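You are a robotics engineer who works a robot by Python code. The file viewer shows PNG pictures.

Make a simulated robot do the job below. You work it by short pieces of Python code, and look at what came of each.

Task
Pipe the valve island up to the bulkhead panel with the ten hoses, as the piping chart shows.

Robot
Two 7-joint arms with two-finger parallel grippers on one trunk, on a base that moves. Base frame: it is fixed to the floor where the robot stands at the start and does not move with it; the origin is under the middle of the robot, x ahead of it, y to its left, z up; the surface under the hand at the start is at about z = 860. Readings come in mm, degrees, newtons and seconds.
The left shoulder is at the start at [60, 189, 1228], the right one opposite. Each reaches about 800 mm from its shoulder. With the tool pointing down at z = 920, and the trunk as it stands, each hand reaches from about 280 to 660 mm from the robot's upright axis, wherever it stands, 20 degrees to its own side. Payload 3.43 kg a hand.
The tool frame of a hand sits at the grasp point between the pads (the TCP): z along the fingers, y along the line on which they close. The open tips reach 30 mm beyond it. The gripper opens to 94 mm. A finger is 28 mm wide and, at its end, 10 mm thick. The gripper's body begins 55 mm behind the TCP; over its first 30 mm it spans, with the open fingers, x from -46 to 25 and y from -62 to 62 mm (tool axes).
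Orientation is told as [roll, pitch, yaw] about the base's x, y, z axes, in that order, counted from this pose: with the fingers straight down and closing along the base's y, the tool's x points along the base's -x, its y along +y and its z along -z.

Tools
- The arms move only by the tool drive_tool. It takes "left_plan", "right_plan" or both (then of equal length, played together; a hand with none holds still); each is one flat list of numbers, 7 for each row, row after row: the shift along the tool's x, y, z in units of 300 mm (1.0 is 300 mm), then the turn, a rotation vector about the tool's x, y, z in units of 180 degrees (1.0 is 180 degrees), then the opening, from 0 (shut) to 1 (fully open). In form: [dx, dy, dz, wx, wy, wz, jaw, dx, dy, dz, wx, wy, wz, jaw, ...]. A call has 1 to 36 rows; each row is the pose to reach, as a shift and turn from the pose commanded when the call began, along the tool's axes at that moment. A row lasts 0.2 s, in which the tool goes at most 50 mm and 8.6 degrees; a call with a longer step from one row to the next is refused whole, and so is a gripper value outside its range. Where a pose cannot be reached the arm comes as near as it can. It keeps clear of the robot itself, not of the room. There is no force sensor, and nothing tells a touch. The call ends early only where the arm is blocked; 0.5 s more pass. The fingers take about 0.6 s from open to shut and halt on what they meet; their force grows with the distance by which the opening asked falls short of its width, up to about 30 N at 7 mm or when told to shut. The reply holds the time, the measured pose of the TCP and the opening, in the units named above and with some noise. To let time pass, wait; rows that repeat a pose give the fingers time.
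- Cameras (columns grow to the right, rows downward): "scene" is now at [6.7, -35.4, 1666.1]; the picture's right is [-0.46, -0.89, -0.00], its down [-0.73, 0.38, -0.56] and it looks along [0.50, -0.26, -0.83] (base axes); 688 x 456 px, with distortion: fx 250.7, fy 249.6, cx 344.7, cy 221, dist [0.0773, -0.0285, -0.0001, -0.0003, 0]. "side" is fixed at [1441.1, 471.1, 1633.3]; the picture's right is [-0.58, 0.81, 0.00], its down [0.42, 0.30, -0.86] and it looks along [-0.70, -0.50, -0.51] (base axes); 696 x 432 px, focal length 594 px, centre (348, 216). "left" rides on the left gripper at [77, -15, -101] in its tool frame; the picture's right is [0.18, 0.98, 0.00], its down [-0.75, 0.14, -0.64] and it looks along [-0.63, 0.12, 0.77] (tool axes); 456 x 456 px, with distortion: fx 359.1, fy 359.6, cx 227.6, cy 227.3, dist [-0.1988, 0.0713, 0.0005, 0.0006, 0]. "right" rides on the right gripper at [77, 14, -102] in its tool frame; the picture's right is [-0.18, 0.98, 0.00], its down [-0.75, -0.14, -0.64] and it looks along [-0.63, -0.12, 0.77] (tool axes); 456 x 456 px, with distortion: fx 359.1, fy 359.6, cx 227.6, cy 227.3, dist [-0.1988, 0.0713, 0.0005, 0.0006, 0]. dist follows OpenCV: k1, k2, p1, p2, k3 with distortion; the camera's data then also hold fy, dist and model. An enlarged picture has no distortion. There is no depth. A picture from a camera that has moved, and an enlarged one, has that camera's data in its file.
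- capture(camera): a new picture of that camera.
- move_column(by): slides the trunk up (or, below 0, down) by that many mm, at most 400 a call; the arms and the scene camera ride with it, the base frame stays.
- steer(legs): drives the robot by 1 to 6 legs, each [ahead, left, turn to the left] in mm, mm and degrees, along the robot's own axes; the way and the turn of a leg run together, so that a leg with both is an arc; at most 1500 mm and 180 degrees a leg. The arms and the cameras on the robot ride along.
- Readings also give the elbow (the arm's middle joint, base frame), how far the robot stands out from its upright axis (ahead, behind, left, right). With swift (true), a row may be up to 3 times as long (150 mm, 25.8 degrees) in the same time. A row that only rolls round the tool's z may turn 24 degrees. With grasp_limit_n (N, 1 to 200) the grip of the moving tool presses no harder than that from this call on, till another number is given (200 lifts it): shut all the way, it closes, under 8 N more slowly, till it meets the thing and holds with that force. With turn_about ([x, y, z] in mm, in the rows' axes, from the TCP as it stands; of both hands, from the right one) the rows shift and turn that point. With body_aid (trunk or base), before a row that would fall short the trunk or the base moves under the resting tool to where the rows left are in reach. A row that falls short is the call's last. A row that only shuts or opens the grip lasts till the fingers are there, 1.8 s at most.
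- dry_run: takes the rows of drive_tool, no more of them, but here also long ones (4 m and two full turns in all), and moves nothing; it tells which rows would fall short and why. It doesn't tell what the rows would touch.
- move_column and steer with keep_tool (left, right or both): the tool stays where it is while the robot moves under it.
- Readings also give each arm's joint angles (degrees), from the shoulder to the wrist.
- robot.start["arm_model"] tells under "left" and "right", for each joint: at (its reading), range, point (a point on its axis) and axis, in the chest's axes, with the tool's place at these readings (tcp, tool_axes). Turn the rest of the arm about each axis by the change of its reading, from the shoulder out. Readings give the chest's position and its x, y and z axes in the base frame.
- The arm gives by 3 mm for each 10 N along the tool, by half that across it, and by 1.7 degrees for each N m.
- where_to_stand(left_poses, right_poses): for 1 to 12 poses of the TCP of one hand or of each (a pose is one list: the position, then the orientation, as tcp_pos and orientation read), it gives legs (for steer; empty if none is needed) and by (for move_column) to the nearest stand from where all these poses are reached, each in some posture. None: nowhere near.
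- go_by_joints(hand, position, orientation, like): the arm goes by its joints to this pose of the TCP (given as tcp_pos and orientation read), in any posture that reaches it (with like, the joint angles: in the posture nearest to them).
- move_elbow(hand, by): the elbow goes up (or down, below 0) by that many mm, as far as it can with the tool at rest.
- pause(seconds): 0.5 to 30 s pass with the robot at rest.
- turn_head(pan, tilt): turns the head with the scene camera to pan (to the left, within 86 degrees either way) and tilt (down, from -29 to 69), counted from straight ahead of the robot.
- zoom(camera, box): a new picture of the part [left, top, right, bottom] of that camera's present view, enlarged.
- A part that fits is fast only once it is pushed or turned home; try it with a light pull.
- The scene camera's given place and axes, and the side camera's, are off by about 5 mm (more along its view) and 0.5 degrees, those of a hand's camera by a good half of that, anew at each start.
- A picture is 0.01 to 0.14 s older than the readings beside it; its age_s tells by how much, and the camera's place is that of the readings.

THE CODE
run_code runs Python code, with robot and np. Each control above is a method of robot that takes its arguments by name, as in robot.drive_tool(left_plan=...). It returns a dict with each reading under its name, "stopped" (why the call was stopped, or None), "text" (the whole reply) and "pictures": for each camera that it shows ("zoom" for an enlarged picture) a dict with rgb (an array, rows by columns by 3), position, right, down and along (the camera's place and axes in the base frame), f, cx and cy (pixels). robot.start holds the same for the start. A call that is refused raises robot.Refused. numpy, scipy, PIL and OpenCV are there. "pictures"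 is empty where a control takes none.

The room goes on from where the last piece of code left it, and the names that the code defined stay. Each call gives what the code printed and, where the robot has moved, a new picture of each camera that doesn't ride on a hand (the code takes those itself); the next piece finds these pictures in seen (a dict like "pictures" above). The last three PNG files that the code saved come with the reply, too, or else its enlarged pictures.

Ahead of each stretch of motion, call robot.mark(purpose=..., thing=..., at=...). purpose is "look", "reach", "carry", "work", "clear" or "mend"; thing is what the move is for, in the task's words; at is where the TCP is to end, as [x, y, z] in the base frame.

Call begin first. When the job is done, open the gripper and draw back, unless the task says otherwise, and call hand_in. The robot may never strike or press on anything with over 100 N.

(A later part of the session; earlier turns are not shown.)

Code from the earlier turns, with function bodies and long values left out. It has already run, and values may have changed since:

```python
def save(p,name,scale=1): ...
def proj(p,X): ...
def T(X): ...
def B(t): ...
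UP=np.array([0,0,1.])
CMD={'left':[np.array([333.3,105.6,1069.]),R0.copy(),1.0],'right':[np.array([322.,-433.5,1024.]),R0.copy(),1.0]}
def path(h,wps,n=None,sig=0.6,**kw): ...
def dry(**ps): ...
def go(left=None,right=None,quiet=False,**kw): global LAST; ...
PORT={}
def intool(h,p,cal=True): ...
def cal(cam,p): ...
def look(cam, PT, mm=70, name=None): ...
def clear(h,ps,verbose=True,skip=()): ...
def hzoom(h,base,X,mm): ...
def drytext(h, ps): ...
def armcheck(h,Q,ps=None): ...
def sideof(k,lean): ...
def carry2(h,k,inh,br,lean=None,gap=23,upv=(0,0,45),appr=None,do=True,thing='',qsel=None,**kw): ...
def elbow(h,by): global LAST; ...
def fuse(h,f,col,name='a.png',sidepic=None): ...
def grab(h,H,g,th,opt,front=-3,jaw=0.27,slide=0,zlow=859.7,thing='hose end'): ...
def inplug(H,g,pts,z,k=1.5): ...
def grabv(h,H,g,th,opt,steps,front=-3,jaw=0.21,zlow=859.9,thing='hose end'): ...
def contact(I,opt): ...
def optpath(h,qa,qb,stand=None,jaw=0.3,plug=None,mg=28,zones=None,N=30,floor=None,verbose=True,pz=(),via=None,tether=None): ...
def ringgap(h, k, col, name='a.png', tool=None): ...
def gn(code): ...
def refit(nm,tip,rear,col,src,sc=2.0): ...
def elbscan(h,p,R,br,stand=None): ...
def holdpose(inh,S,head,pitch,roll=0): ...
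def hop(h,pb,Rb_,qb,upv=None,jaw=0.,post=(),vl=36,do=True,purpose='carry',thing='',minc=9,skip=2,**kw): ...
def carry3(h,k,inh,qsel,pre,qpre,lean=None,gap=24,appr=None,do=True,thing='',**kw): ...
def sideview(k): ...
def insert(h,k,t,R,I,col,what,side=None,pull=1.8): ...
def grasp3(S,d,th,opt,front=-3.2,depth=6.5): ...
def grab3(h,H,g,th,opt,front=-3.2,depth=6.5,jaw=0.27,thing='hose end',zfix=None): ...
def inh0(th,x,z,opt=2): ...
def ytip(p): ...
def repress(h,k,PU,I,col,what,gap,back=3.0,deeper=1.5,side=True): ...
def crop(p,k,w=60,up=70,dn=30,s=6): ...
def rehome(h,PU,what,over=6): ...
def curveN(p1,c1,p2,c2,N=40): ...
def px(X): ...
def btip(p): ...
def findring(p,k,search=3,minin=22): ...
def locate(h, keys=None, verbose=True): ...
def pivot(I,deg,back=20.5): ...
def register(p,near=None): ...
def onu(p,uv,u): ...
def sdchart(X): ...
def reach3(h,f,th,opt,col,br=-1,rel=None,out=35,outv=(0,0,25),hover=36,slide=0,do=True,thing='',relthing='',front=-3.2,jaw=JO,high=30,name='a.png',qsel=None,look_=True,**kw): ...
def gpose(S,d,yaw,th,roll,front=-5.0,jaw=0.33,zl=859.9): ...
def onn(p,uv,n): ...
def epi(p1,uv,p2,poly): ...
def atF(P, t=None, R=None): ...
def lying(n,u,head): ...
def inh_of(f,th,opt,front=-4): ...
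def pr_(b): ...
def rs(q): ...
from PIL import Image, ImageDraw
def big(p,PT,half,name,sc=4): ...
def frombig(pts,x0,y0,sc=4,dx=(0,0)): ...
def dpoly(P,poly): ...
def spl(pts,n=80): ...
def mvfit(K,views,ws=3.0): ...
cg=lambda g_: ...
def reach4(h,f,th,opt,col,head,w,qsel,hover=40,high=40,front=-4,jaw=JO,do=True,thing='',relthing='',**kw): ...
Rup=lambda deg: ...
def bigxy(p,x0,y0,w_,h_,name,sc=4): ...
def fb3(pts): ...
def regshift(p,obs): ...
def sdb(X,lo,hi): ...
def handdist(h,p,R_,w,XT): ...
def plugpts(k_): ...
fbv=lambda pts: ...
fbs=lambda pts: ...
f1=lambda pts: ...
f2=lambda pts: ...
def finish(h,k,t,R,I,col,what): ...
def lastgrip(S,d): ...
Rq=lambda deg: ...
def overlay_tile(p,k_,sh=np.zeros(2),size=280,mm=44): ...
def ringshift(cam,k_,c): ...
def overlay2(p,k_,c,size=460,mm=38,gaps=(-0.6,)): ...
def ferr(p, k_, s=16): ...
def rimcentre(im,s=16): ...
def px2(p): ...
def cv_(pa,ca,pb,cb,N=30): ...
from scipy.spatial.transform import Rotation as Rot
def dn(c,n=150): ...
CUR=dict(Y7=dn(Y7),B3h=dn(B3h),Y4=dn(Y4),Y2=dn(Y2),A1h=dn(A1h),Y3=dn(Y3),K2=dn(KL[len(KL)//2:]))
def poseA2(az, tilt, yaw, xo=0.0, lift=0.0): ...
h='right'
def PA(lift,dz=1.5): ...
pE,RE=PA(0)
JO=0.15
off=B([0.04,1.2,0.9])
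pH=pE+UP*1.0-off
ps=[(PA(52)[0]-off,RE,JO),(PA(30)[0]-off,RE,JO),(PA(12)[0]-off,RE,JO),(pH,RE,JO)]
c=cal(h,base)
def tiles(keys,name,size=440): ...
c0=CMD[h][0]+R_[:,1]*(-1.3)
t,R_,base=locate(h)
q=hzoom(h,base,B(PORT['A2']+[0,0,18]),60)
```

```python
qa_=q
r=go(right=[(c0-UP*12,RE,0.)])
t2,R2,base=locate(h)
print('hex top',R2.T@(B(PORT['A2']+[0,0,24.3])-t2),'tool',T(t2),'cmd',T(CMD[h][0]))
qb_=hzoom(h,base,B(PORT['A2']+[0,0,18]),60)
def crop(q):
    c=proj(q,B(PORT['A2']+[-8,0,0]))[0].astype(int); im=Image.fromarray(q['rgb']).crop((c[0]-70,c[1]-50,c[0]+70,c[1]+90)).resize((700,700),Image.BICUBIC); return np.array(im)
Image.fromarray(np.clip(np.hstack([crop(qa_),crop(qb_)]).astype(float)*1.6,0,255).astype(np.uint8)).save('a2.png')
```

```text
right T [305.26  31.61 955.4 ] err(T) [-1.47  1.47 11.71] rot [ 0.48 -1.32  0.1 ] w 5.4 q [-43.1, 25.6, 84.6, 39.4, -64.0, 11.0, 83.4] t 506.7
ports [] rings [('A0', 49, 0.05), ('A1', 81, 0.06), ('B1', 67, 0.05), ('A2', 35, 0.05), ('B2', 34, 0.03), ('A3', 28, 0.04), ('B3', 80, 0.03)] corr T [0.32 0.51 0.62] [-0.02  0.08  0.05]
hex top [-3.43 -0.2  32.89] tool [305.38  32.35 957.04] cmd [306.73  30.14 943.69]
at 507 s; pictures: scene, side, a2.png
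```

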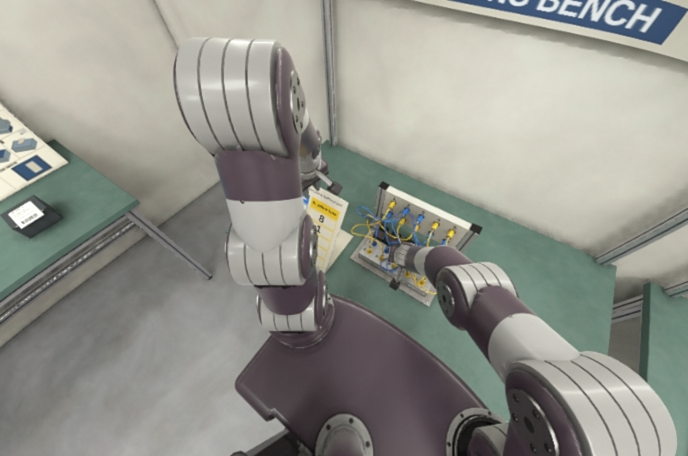

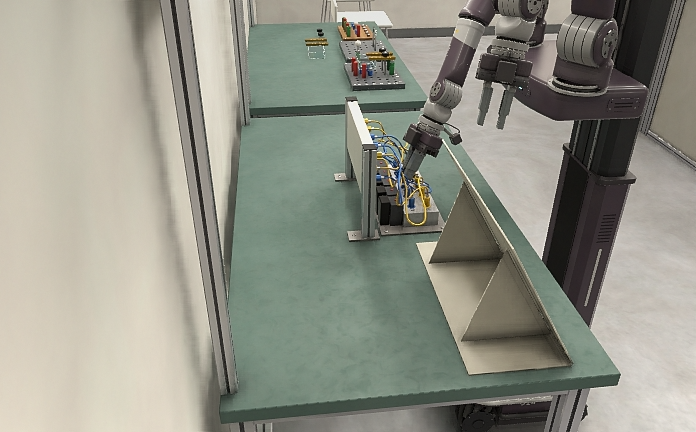

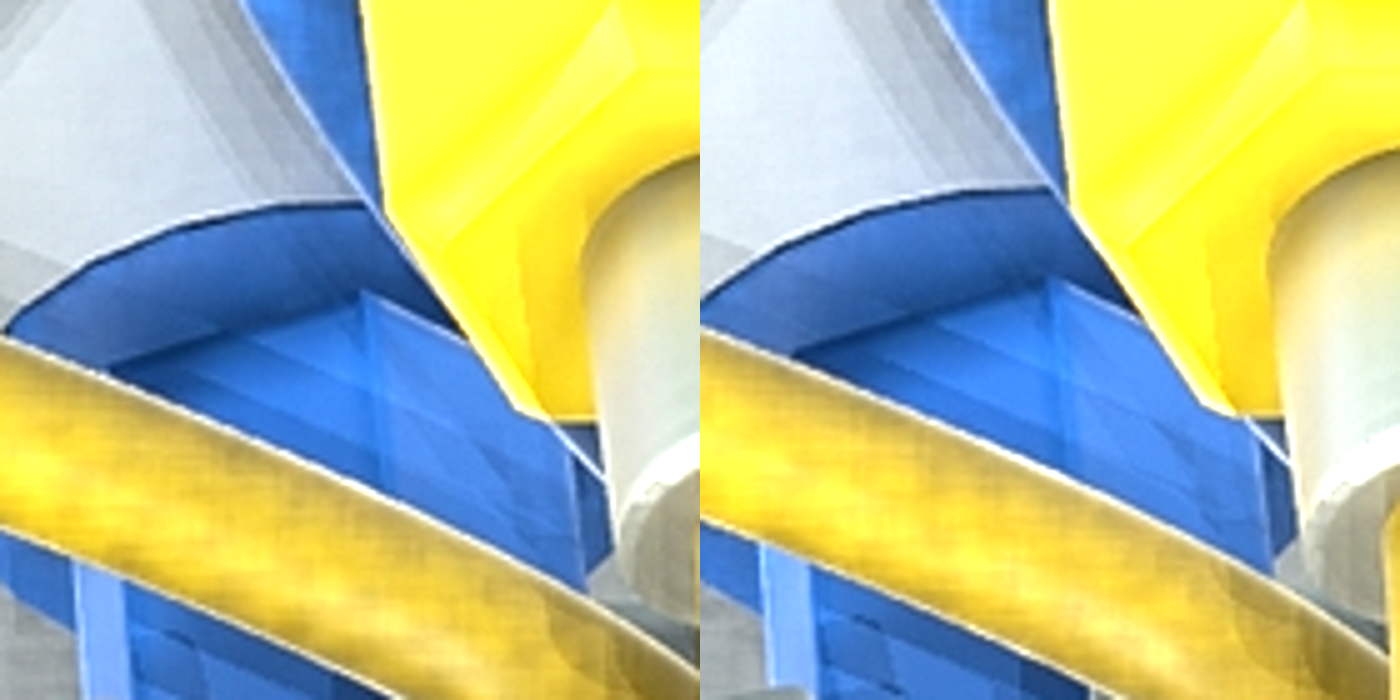

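```python
u=-RE[:,2]; cN=c0+UP*0.8
robot.mark(purpose='clear',thing='GRIPPER A plug',at=(cN+u*90).tolist())
r=go(right=[(cN,RE,0.),(cN,RE,JO),(cN+u*10,RE,JO),(cN+u*32,RE,JO),(cN+u*62,RE,JO),(cN+u*90,RE,JO)])
base=robot.capture(camera=h)['pictures'][h]; c=cal(h,base); save(c,'a1.png',2)
g1=tiles(['A0','A1','A2','A4','B1','B2'],'t1.png')
```

```text
right T [ 270.01   19.01 1036.9 ] err(T) [ 0.35  2.36 -0.48] rot [-0.05 -0.12  0.06] w 14.2 q [-45.5, 3.6, 80.4, 66.0, -61.1, 12.2, 83.0] t 508.9
A0 ring off [-0.7   1.16] dr -0.03 inl 91 GAP -0.28 sd 0.14 [133]
A1 ring off [-0.62  1.18] dr -0.04 inl 92 GAP -0.22 sd 0.13 [136]
A2 ring off [-0.7   1.12] dr 0.14 inl 43 GAP -0.12 sd 0.15 [130]
A4 ring off [-0.33  1.29] dr -0.03 inl 75 GAP 0.29 sd 0.15 [84]
B1 ring off [-0.61  1.28] dr -0.04 inl 74 GAP 1.58 sd 0.29 [33]
B2 ring off [-0.47  1.28] dr 0.01 inl 42 GAP 0.93 sd 0.26 [62]
at 509 s; pictures: scene, side, a1.png, a.png, t1.png
```

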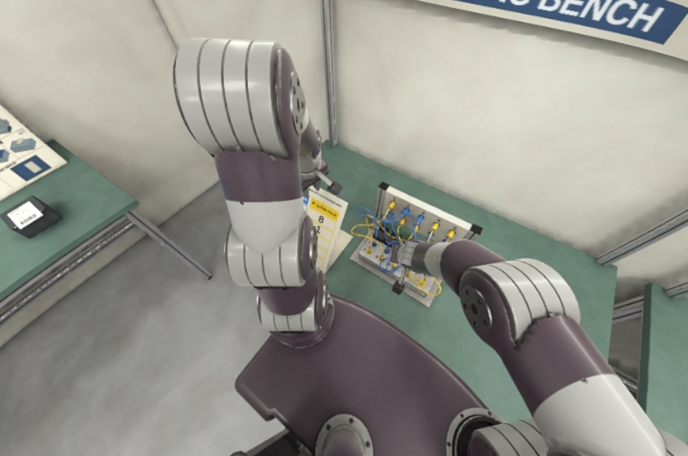

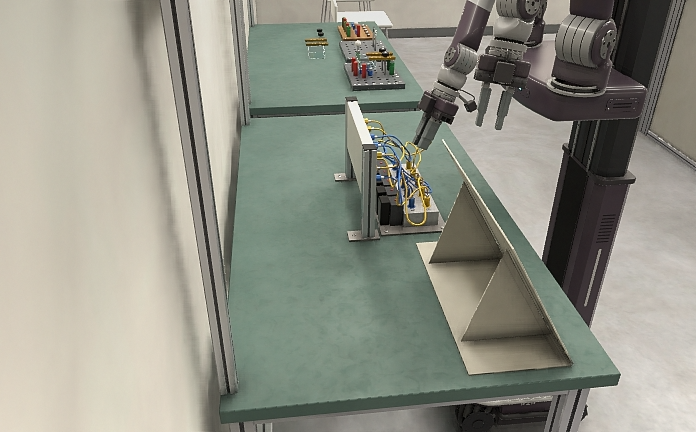

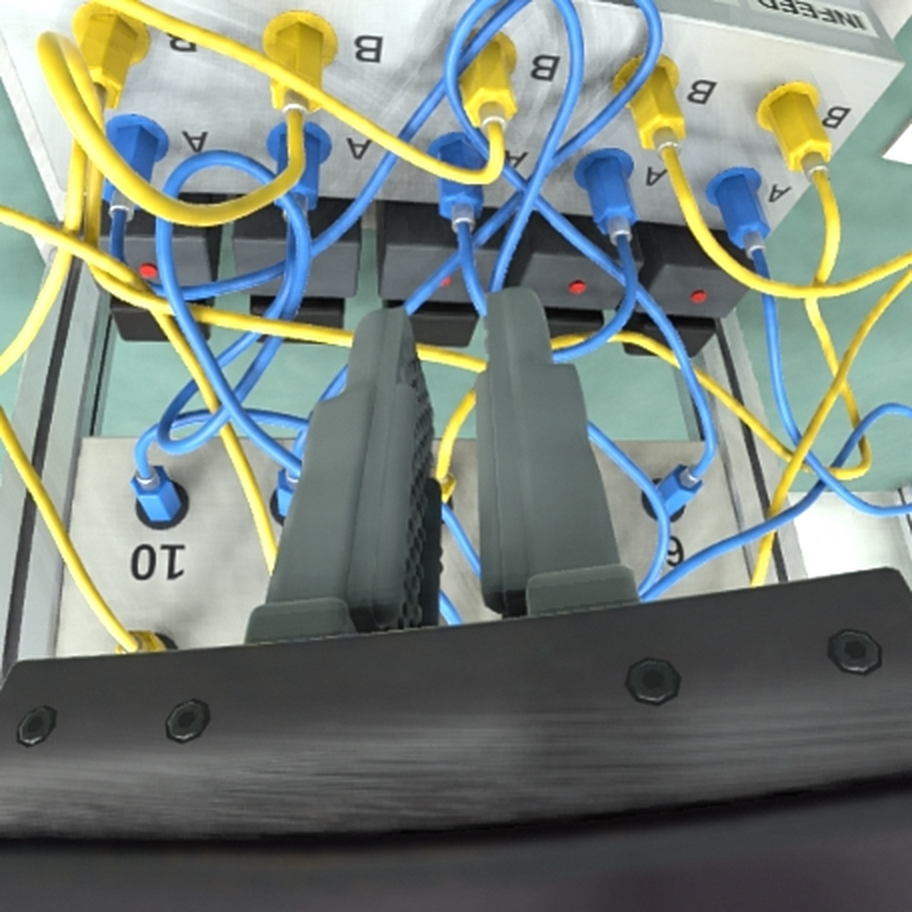

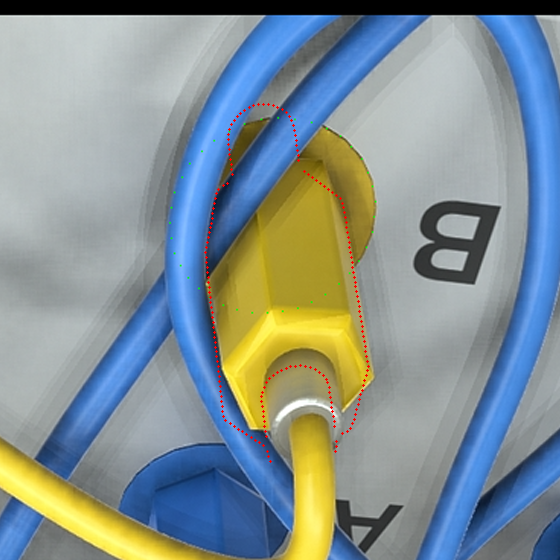

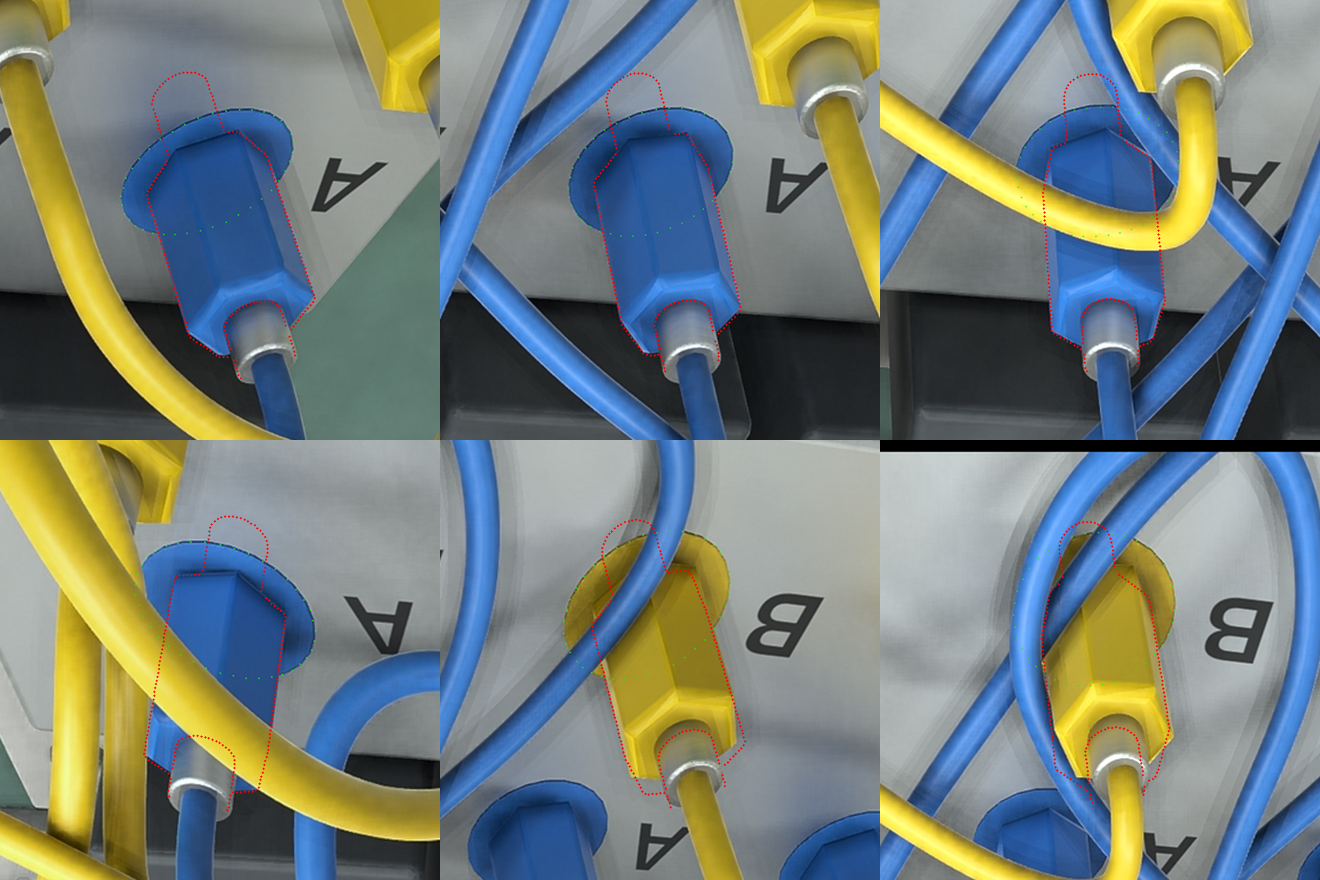

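```python
t,R_,base=locate(h)
def wide(p,k,t,R_):
    q=dict(intool(h,p)); 
    out=dict(p); out['position']=t+R_@q['position']
    for a_ in ('right','down','along'): out[a_]=R_@q[a_]
    return out
ims=[]
for k in ['A0','A1','A2','A3','A4','B0','B1','B2','B3','B4']:
    p=hzoom(h,base,B(PORT[k]+[0,0,15]),55); q=wide(p,k,t,R_); ims.append(overlay2(q,k,(0,0),size=400,mm=38,gaps=(-0.4,)))
Image.fromarray(np.vstack([np.hstack(ims[:3]),np.hstack([ims[3],ims[4],ims[9]])])).save('t1.png')
Image.fromarray(np.vstack([np.hstack(ims[5:7]),np.hstack(ims[7:9])])).save('t2.png')
def basecrop(k):
    p=hzoom(h,base,B(PORT[k]),40); q=wide(p,k,t,R_); c=proj(q,B(PORT[k]+[-4,0,0]))[0].astype(int); s=q['f']/((B(PORT[k])-q['position'])@q['along']); w_=int(12*s)
    return np.array(Image.fromarray(p['rgb']).crop((c[0]-w_,c[1]-w_*2//3,c[0]+w_,c[1]+w_*2//3)).resize((480,320),Image.BICUBIC))
Image.fromarray(np.clip(np.vstack([np.hstack([basecrop(k) for k in ('A0','A1','A2')]),np.hstack([basecrop(k) for k in ('A3','A4','B3')]),np.hstack([basecrop(k) for k in ('B0','B1','B4')])])*1.35,0,255).astype(np.uint8)).save('t3.png')
```

```text
ports [] rings [('A0', 78, 0.05), ('B0', 75, 0.05), (6, 68, 0.04), ('A1', 89, 0.05), ('B1', 74, 0.04), ('A2', 29, 0.05), ('B2', 37, 0.25), (8, 18, 0.08), ('A3', 80, 0.05), ('B3', 82, 0.04), ('A4', 68, 0.04), ('B4', 55, 0.04), (5, 24, 0.07), (10, 88, 0.06)] corr T [ 0.48 -0.69 -0.01] [ 0.03 -0.01  0.01]
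at 509 s; pictures: t1.png, t2.png, t3.png
```

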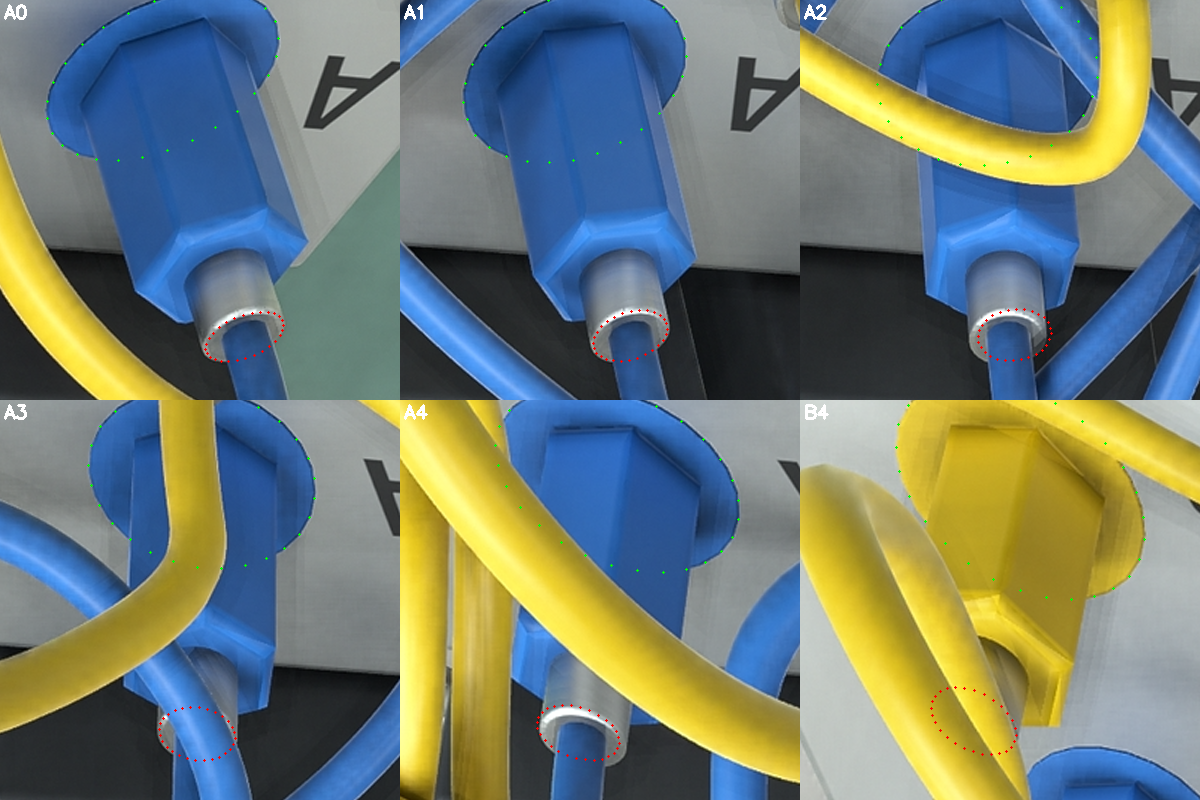

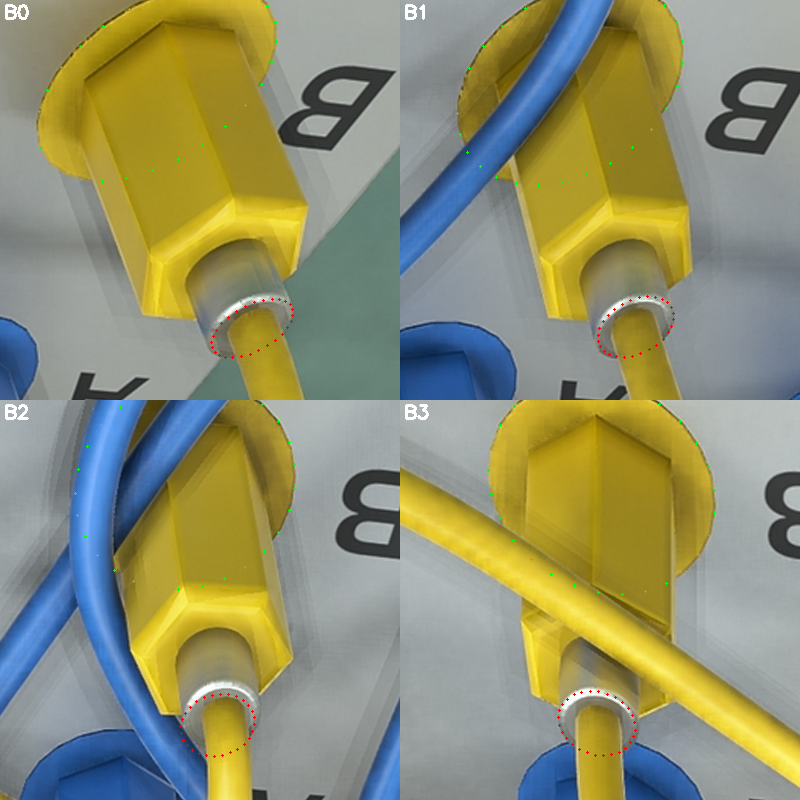

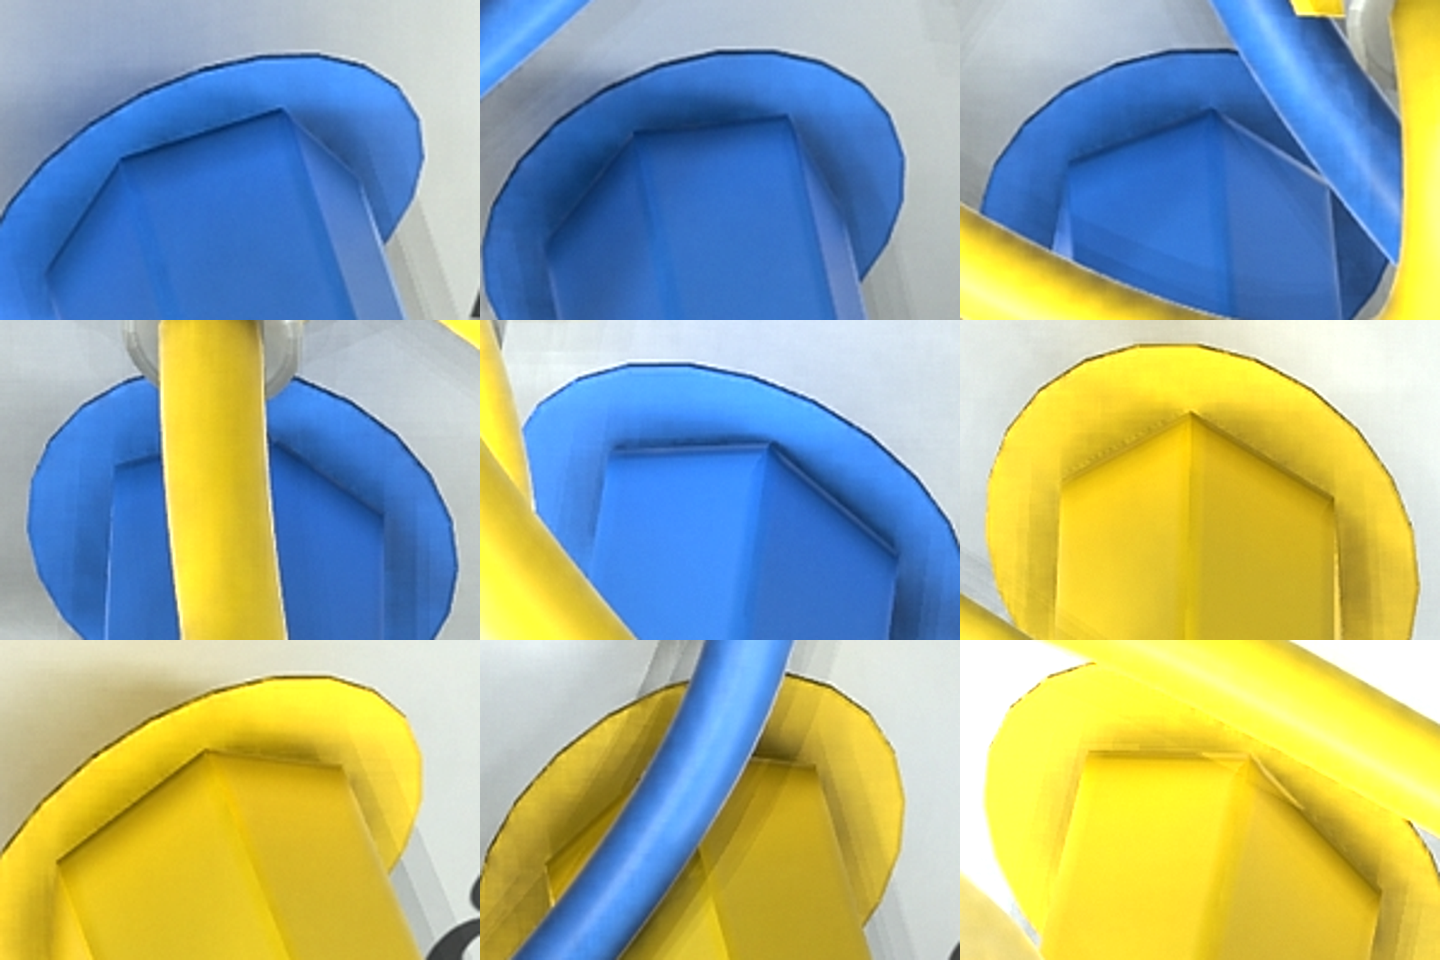

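```python
u=-RE[:,2]; p0=CMD[h][0]
_,RF=poseA2(190,10,5)
pF=B([275,-230,1150])
ps=path(h,[(p0+u*45+UP*10,RE,0.3),(pF,RF,1.0)],vl=45)
print(len(ps)); clear(h,ps)
for p_,Rr_,j in ps[:6]:
    print({k:round(float(min(a.min() for a in handdist(h,p_,Rr_,j*94,c))-2)) for k,c in CUR.items()})
Lp,LR,Lj=CMD['left']; psl=[(Lp,LR,Lj+(1-Lj)*min(1,(i+1)/5)) for i in range(len(ps))]
clear('left',psl)
d=dry(left=psl,right=ps)['text']; print(d[:300])
if d.startswith('every'):
    robot.mark(purpose='clear',thing='piped valve island',at=pF.tolist())
    r=go(left=psl,right=ps)
    F1=look('scene',[345,38,975],330); save(F1,'f1.png',2)
    F2=look('side',[345,38,975],330); save(F2,'f2.png',2)
```

```text
9
clearance<25: {}
{'Y7': 42, 'B3h': 36, 'Y4': 57, 'Y2': 50, 'A1h': 71, 'Y3': 37, 'K2': 61}
{'Y7': 72, 'B3h': 56, 'Y4': 71, 'Y2': 83, 'A1h': 101, 'Y3': 48, 'K2': 84}
{'Y7': 93, 'B3h': 77, 'Y4': 85, 'Y2': 104, 'A1h': 124, 'Y3': 63, 'K2': 103}
{'Y7': 107, 'B3h': 90, 'Y4': 100, 'Y2': 124, 'A1h': 148, 'Y3': 74, 'K2': 117}
{'Y7': 121, 'B3h': 109, 'Y4': 114, 'Y2': 144, 'A1h': 178, 'Y3': 93, 'K2': 133}
{'Y7': 142, 'B3h': 135, 'Y4': 138, 'Y2': 169, 'A1h': 211, 'Y3': 122, 'K2': 151}
clearance<25: {}
every row is in reach
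left T [ 219.59  320.15 1214.2 ] err(T) [0.37 0.82 0.33] rot [-0.18 -0.1   0.02] w 94.1 q [34.1, 5.1, 6.6, 130.9, -10.8, 21.0, 50.9] t 511.8
right T [ 272.3  -228.58 1149.2 ] err(T) [-2.7   1.42 -0.8 ] rot [-0.29 -0.06 -0.1 ] w 92.8 q [-4.1, 22.2, -2.3, 134.9, 3.6, 15.1, -5.1] t 511.8
at 512 s; pictures: scene, side, f1.png, f2.png
```

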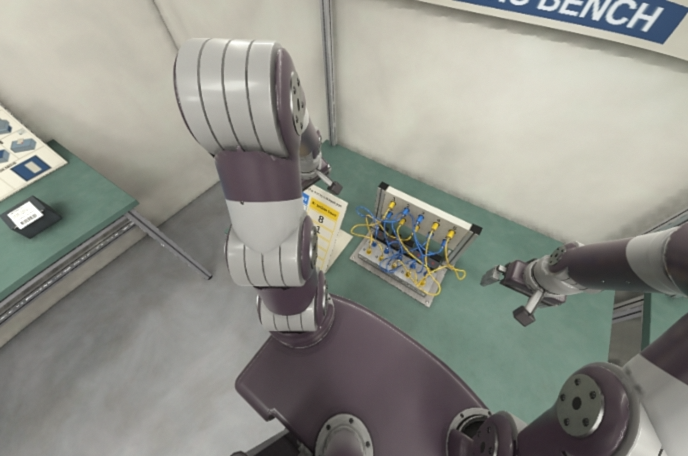

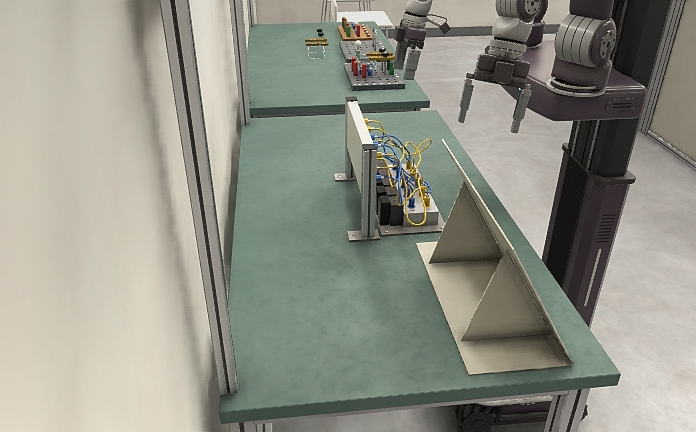

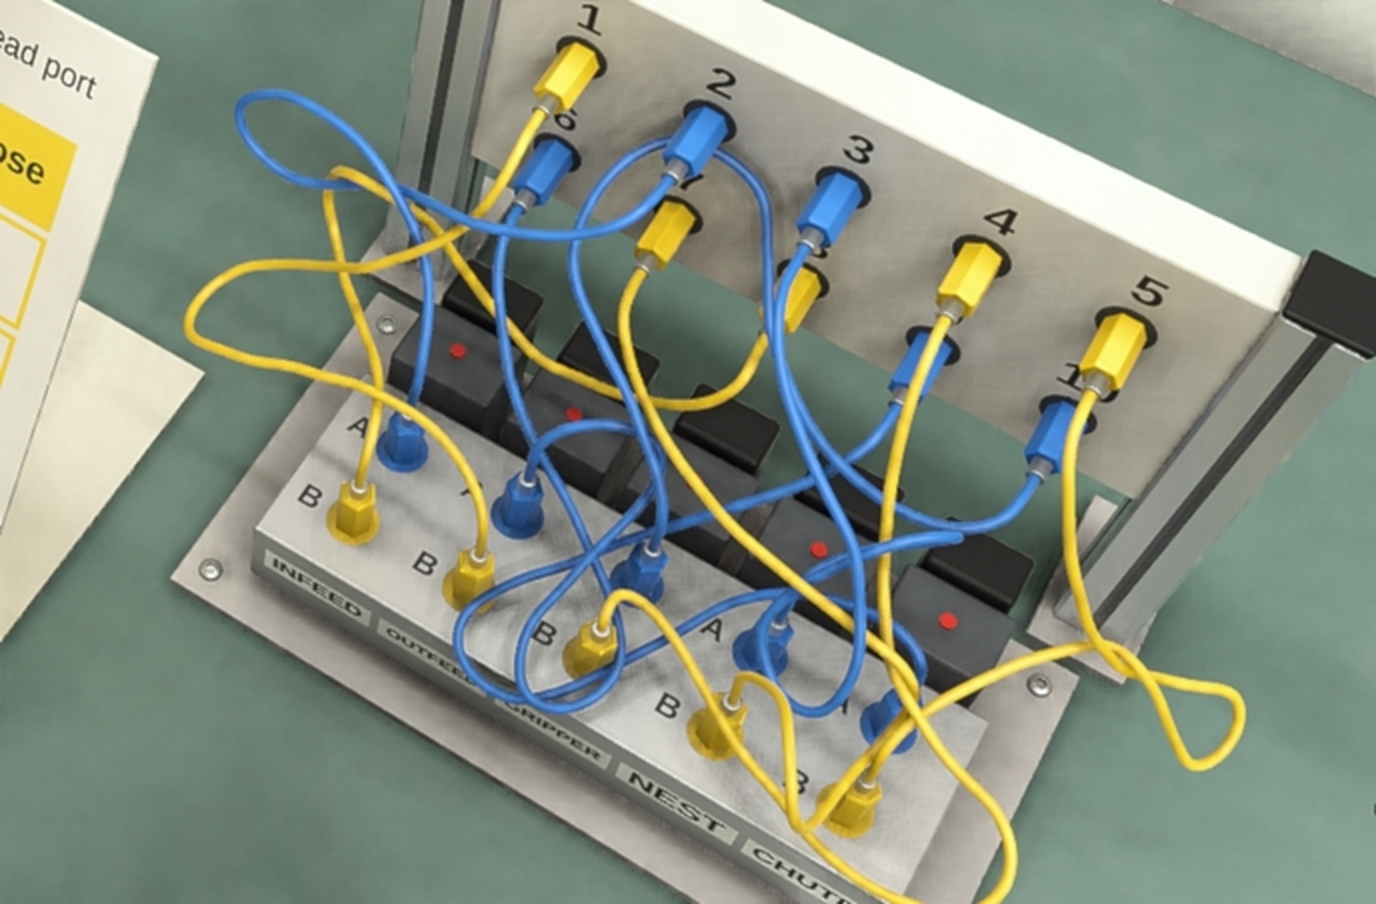

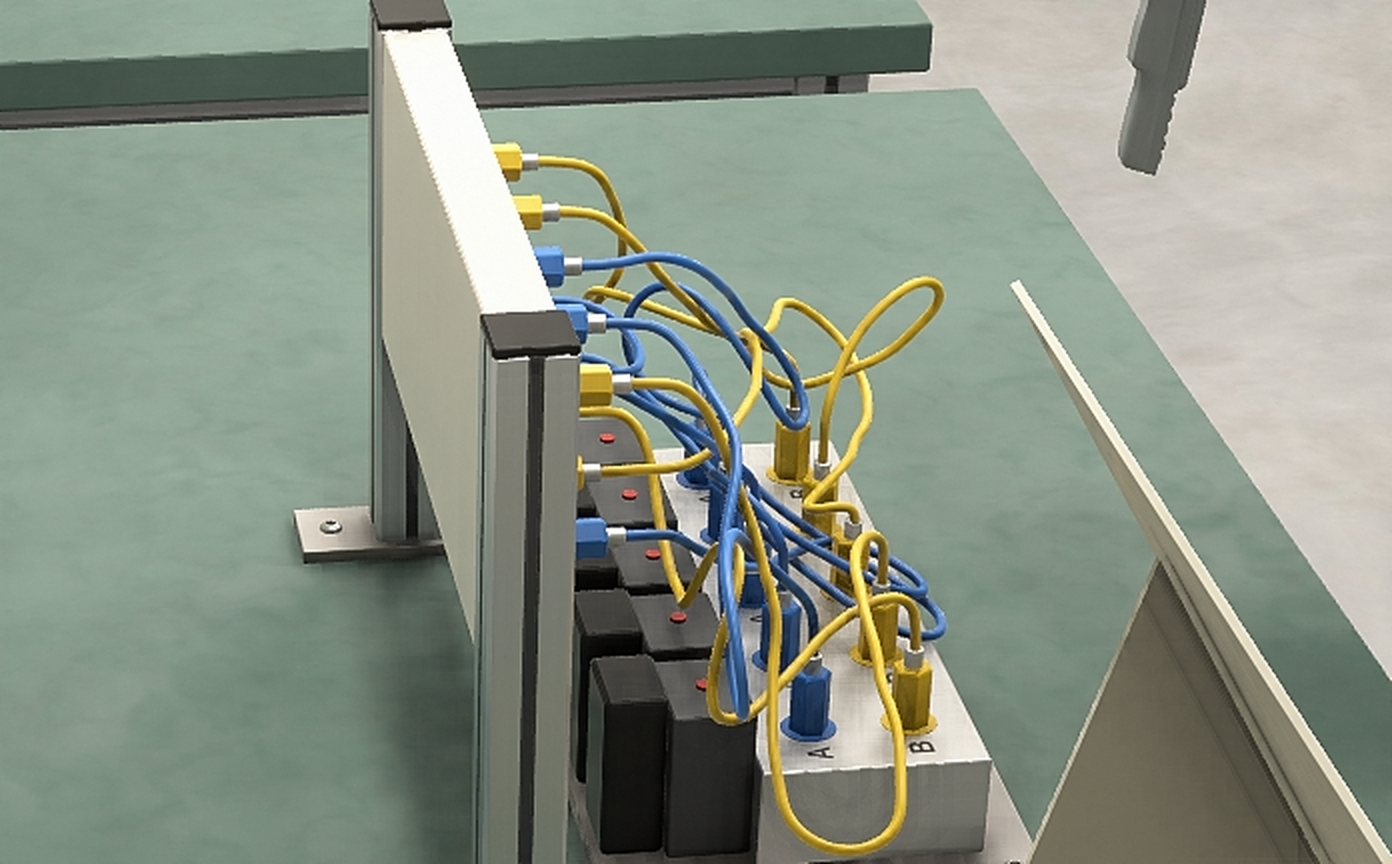

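```python
ims=[]
for k in range(1,11):
    q=look('scene',PORT[k]+[-15,0,0],60); c=proj(q,B(PORT[k]+[-14,0,0]))[0]; s=q['f']/((B(PORT[k])-q['position'])@q['along']); w_=26*s
    ims.append(np.array(Image.fromarray(q['rgb']).crop((int(c[0]-w_),int(c[1]-w_),int(c[0]+w_),int(c[1]+w_))).resize((280,280),Image.BICUBIC)))
Image.fromarray(np.vstack([np.hstack(ims[:5]),np.hstack(ims[5:])])).save('t1.png')
for k in range(1,11):
    try: ringgap('scene',k,'y' if k in (1,4,5,7,8) else 'b',name=None)
    except Exception as e: print(k,e)
```

```text
1 ring off [-0.33 -0.64] dr -0.12 inl 84 GAP -0.60 sd 0.37 [99]
2 ring off [-0.35 -0.62] dr -0.10 inl 83 GAP -0.74 sd 0.31 [104]
3 ring off [-0.5  -0.79] dr -0.11 inl 84 GAP -0.86 sd 0.27 [108]
4 ring off [-0.43 -0.74] dr -0.11 inl 87 GAP -0.32 sd 0.29 [111]
5 ring off [-0.63 -0.66] dr -0.10 inl 85 GAP -1.09 sd 0.31 [116]
6 ring off [-0.45 -0.54] dr -0.01 inl 79 GAP -0.64 sd 0.34 [93]
7 ring off [-0.49 -0.73] dr -0.01 inl 66 GAP -0.64 sd 0.37 [95]
8 ring off [-0.4  -0.85] dr -0.11 inl 68 GAP -0.28 sd 0.44 [85]
9 ring off [-0.34 -0.78] dr -0.10 inl 77 GAP -0.66 sd 0.30 [110]
10 ring off [-0.59 -0.65] dr -0.11 inl 74 GAP -0.72 sd 0.28 [93]
at 512 s; pictures: t1.png
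```

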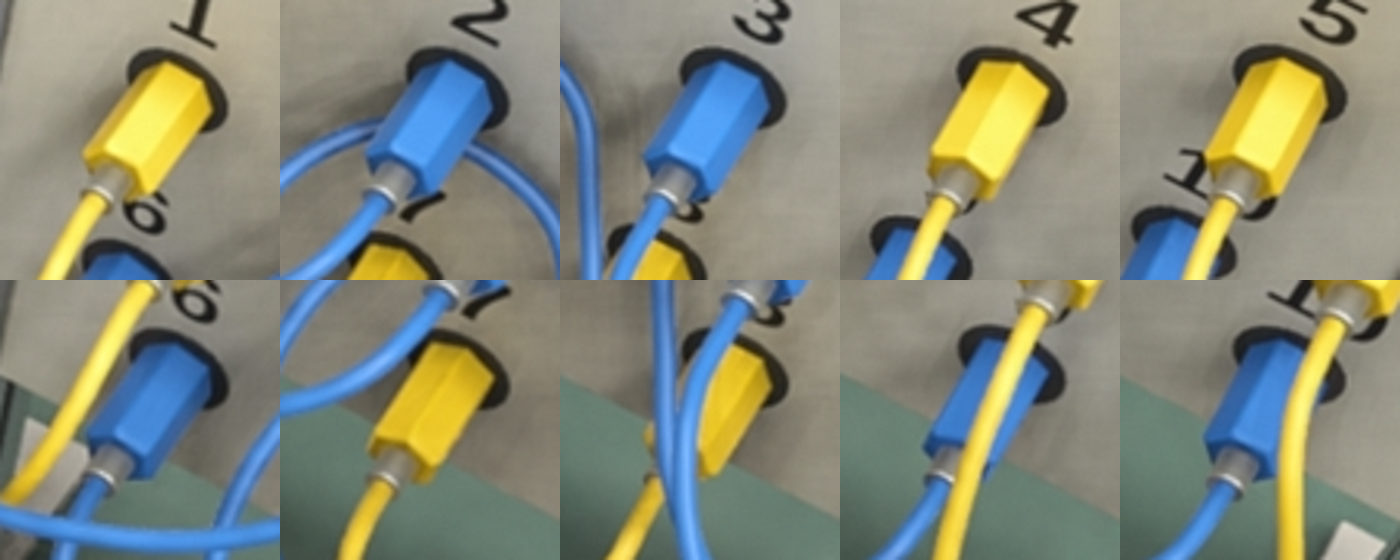

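Request:
hand_in()

```text
Handed in.
```

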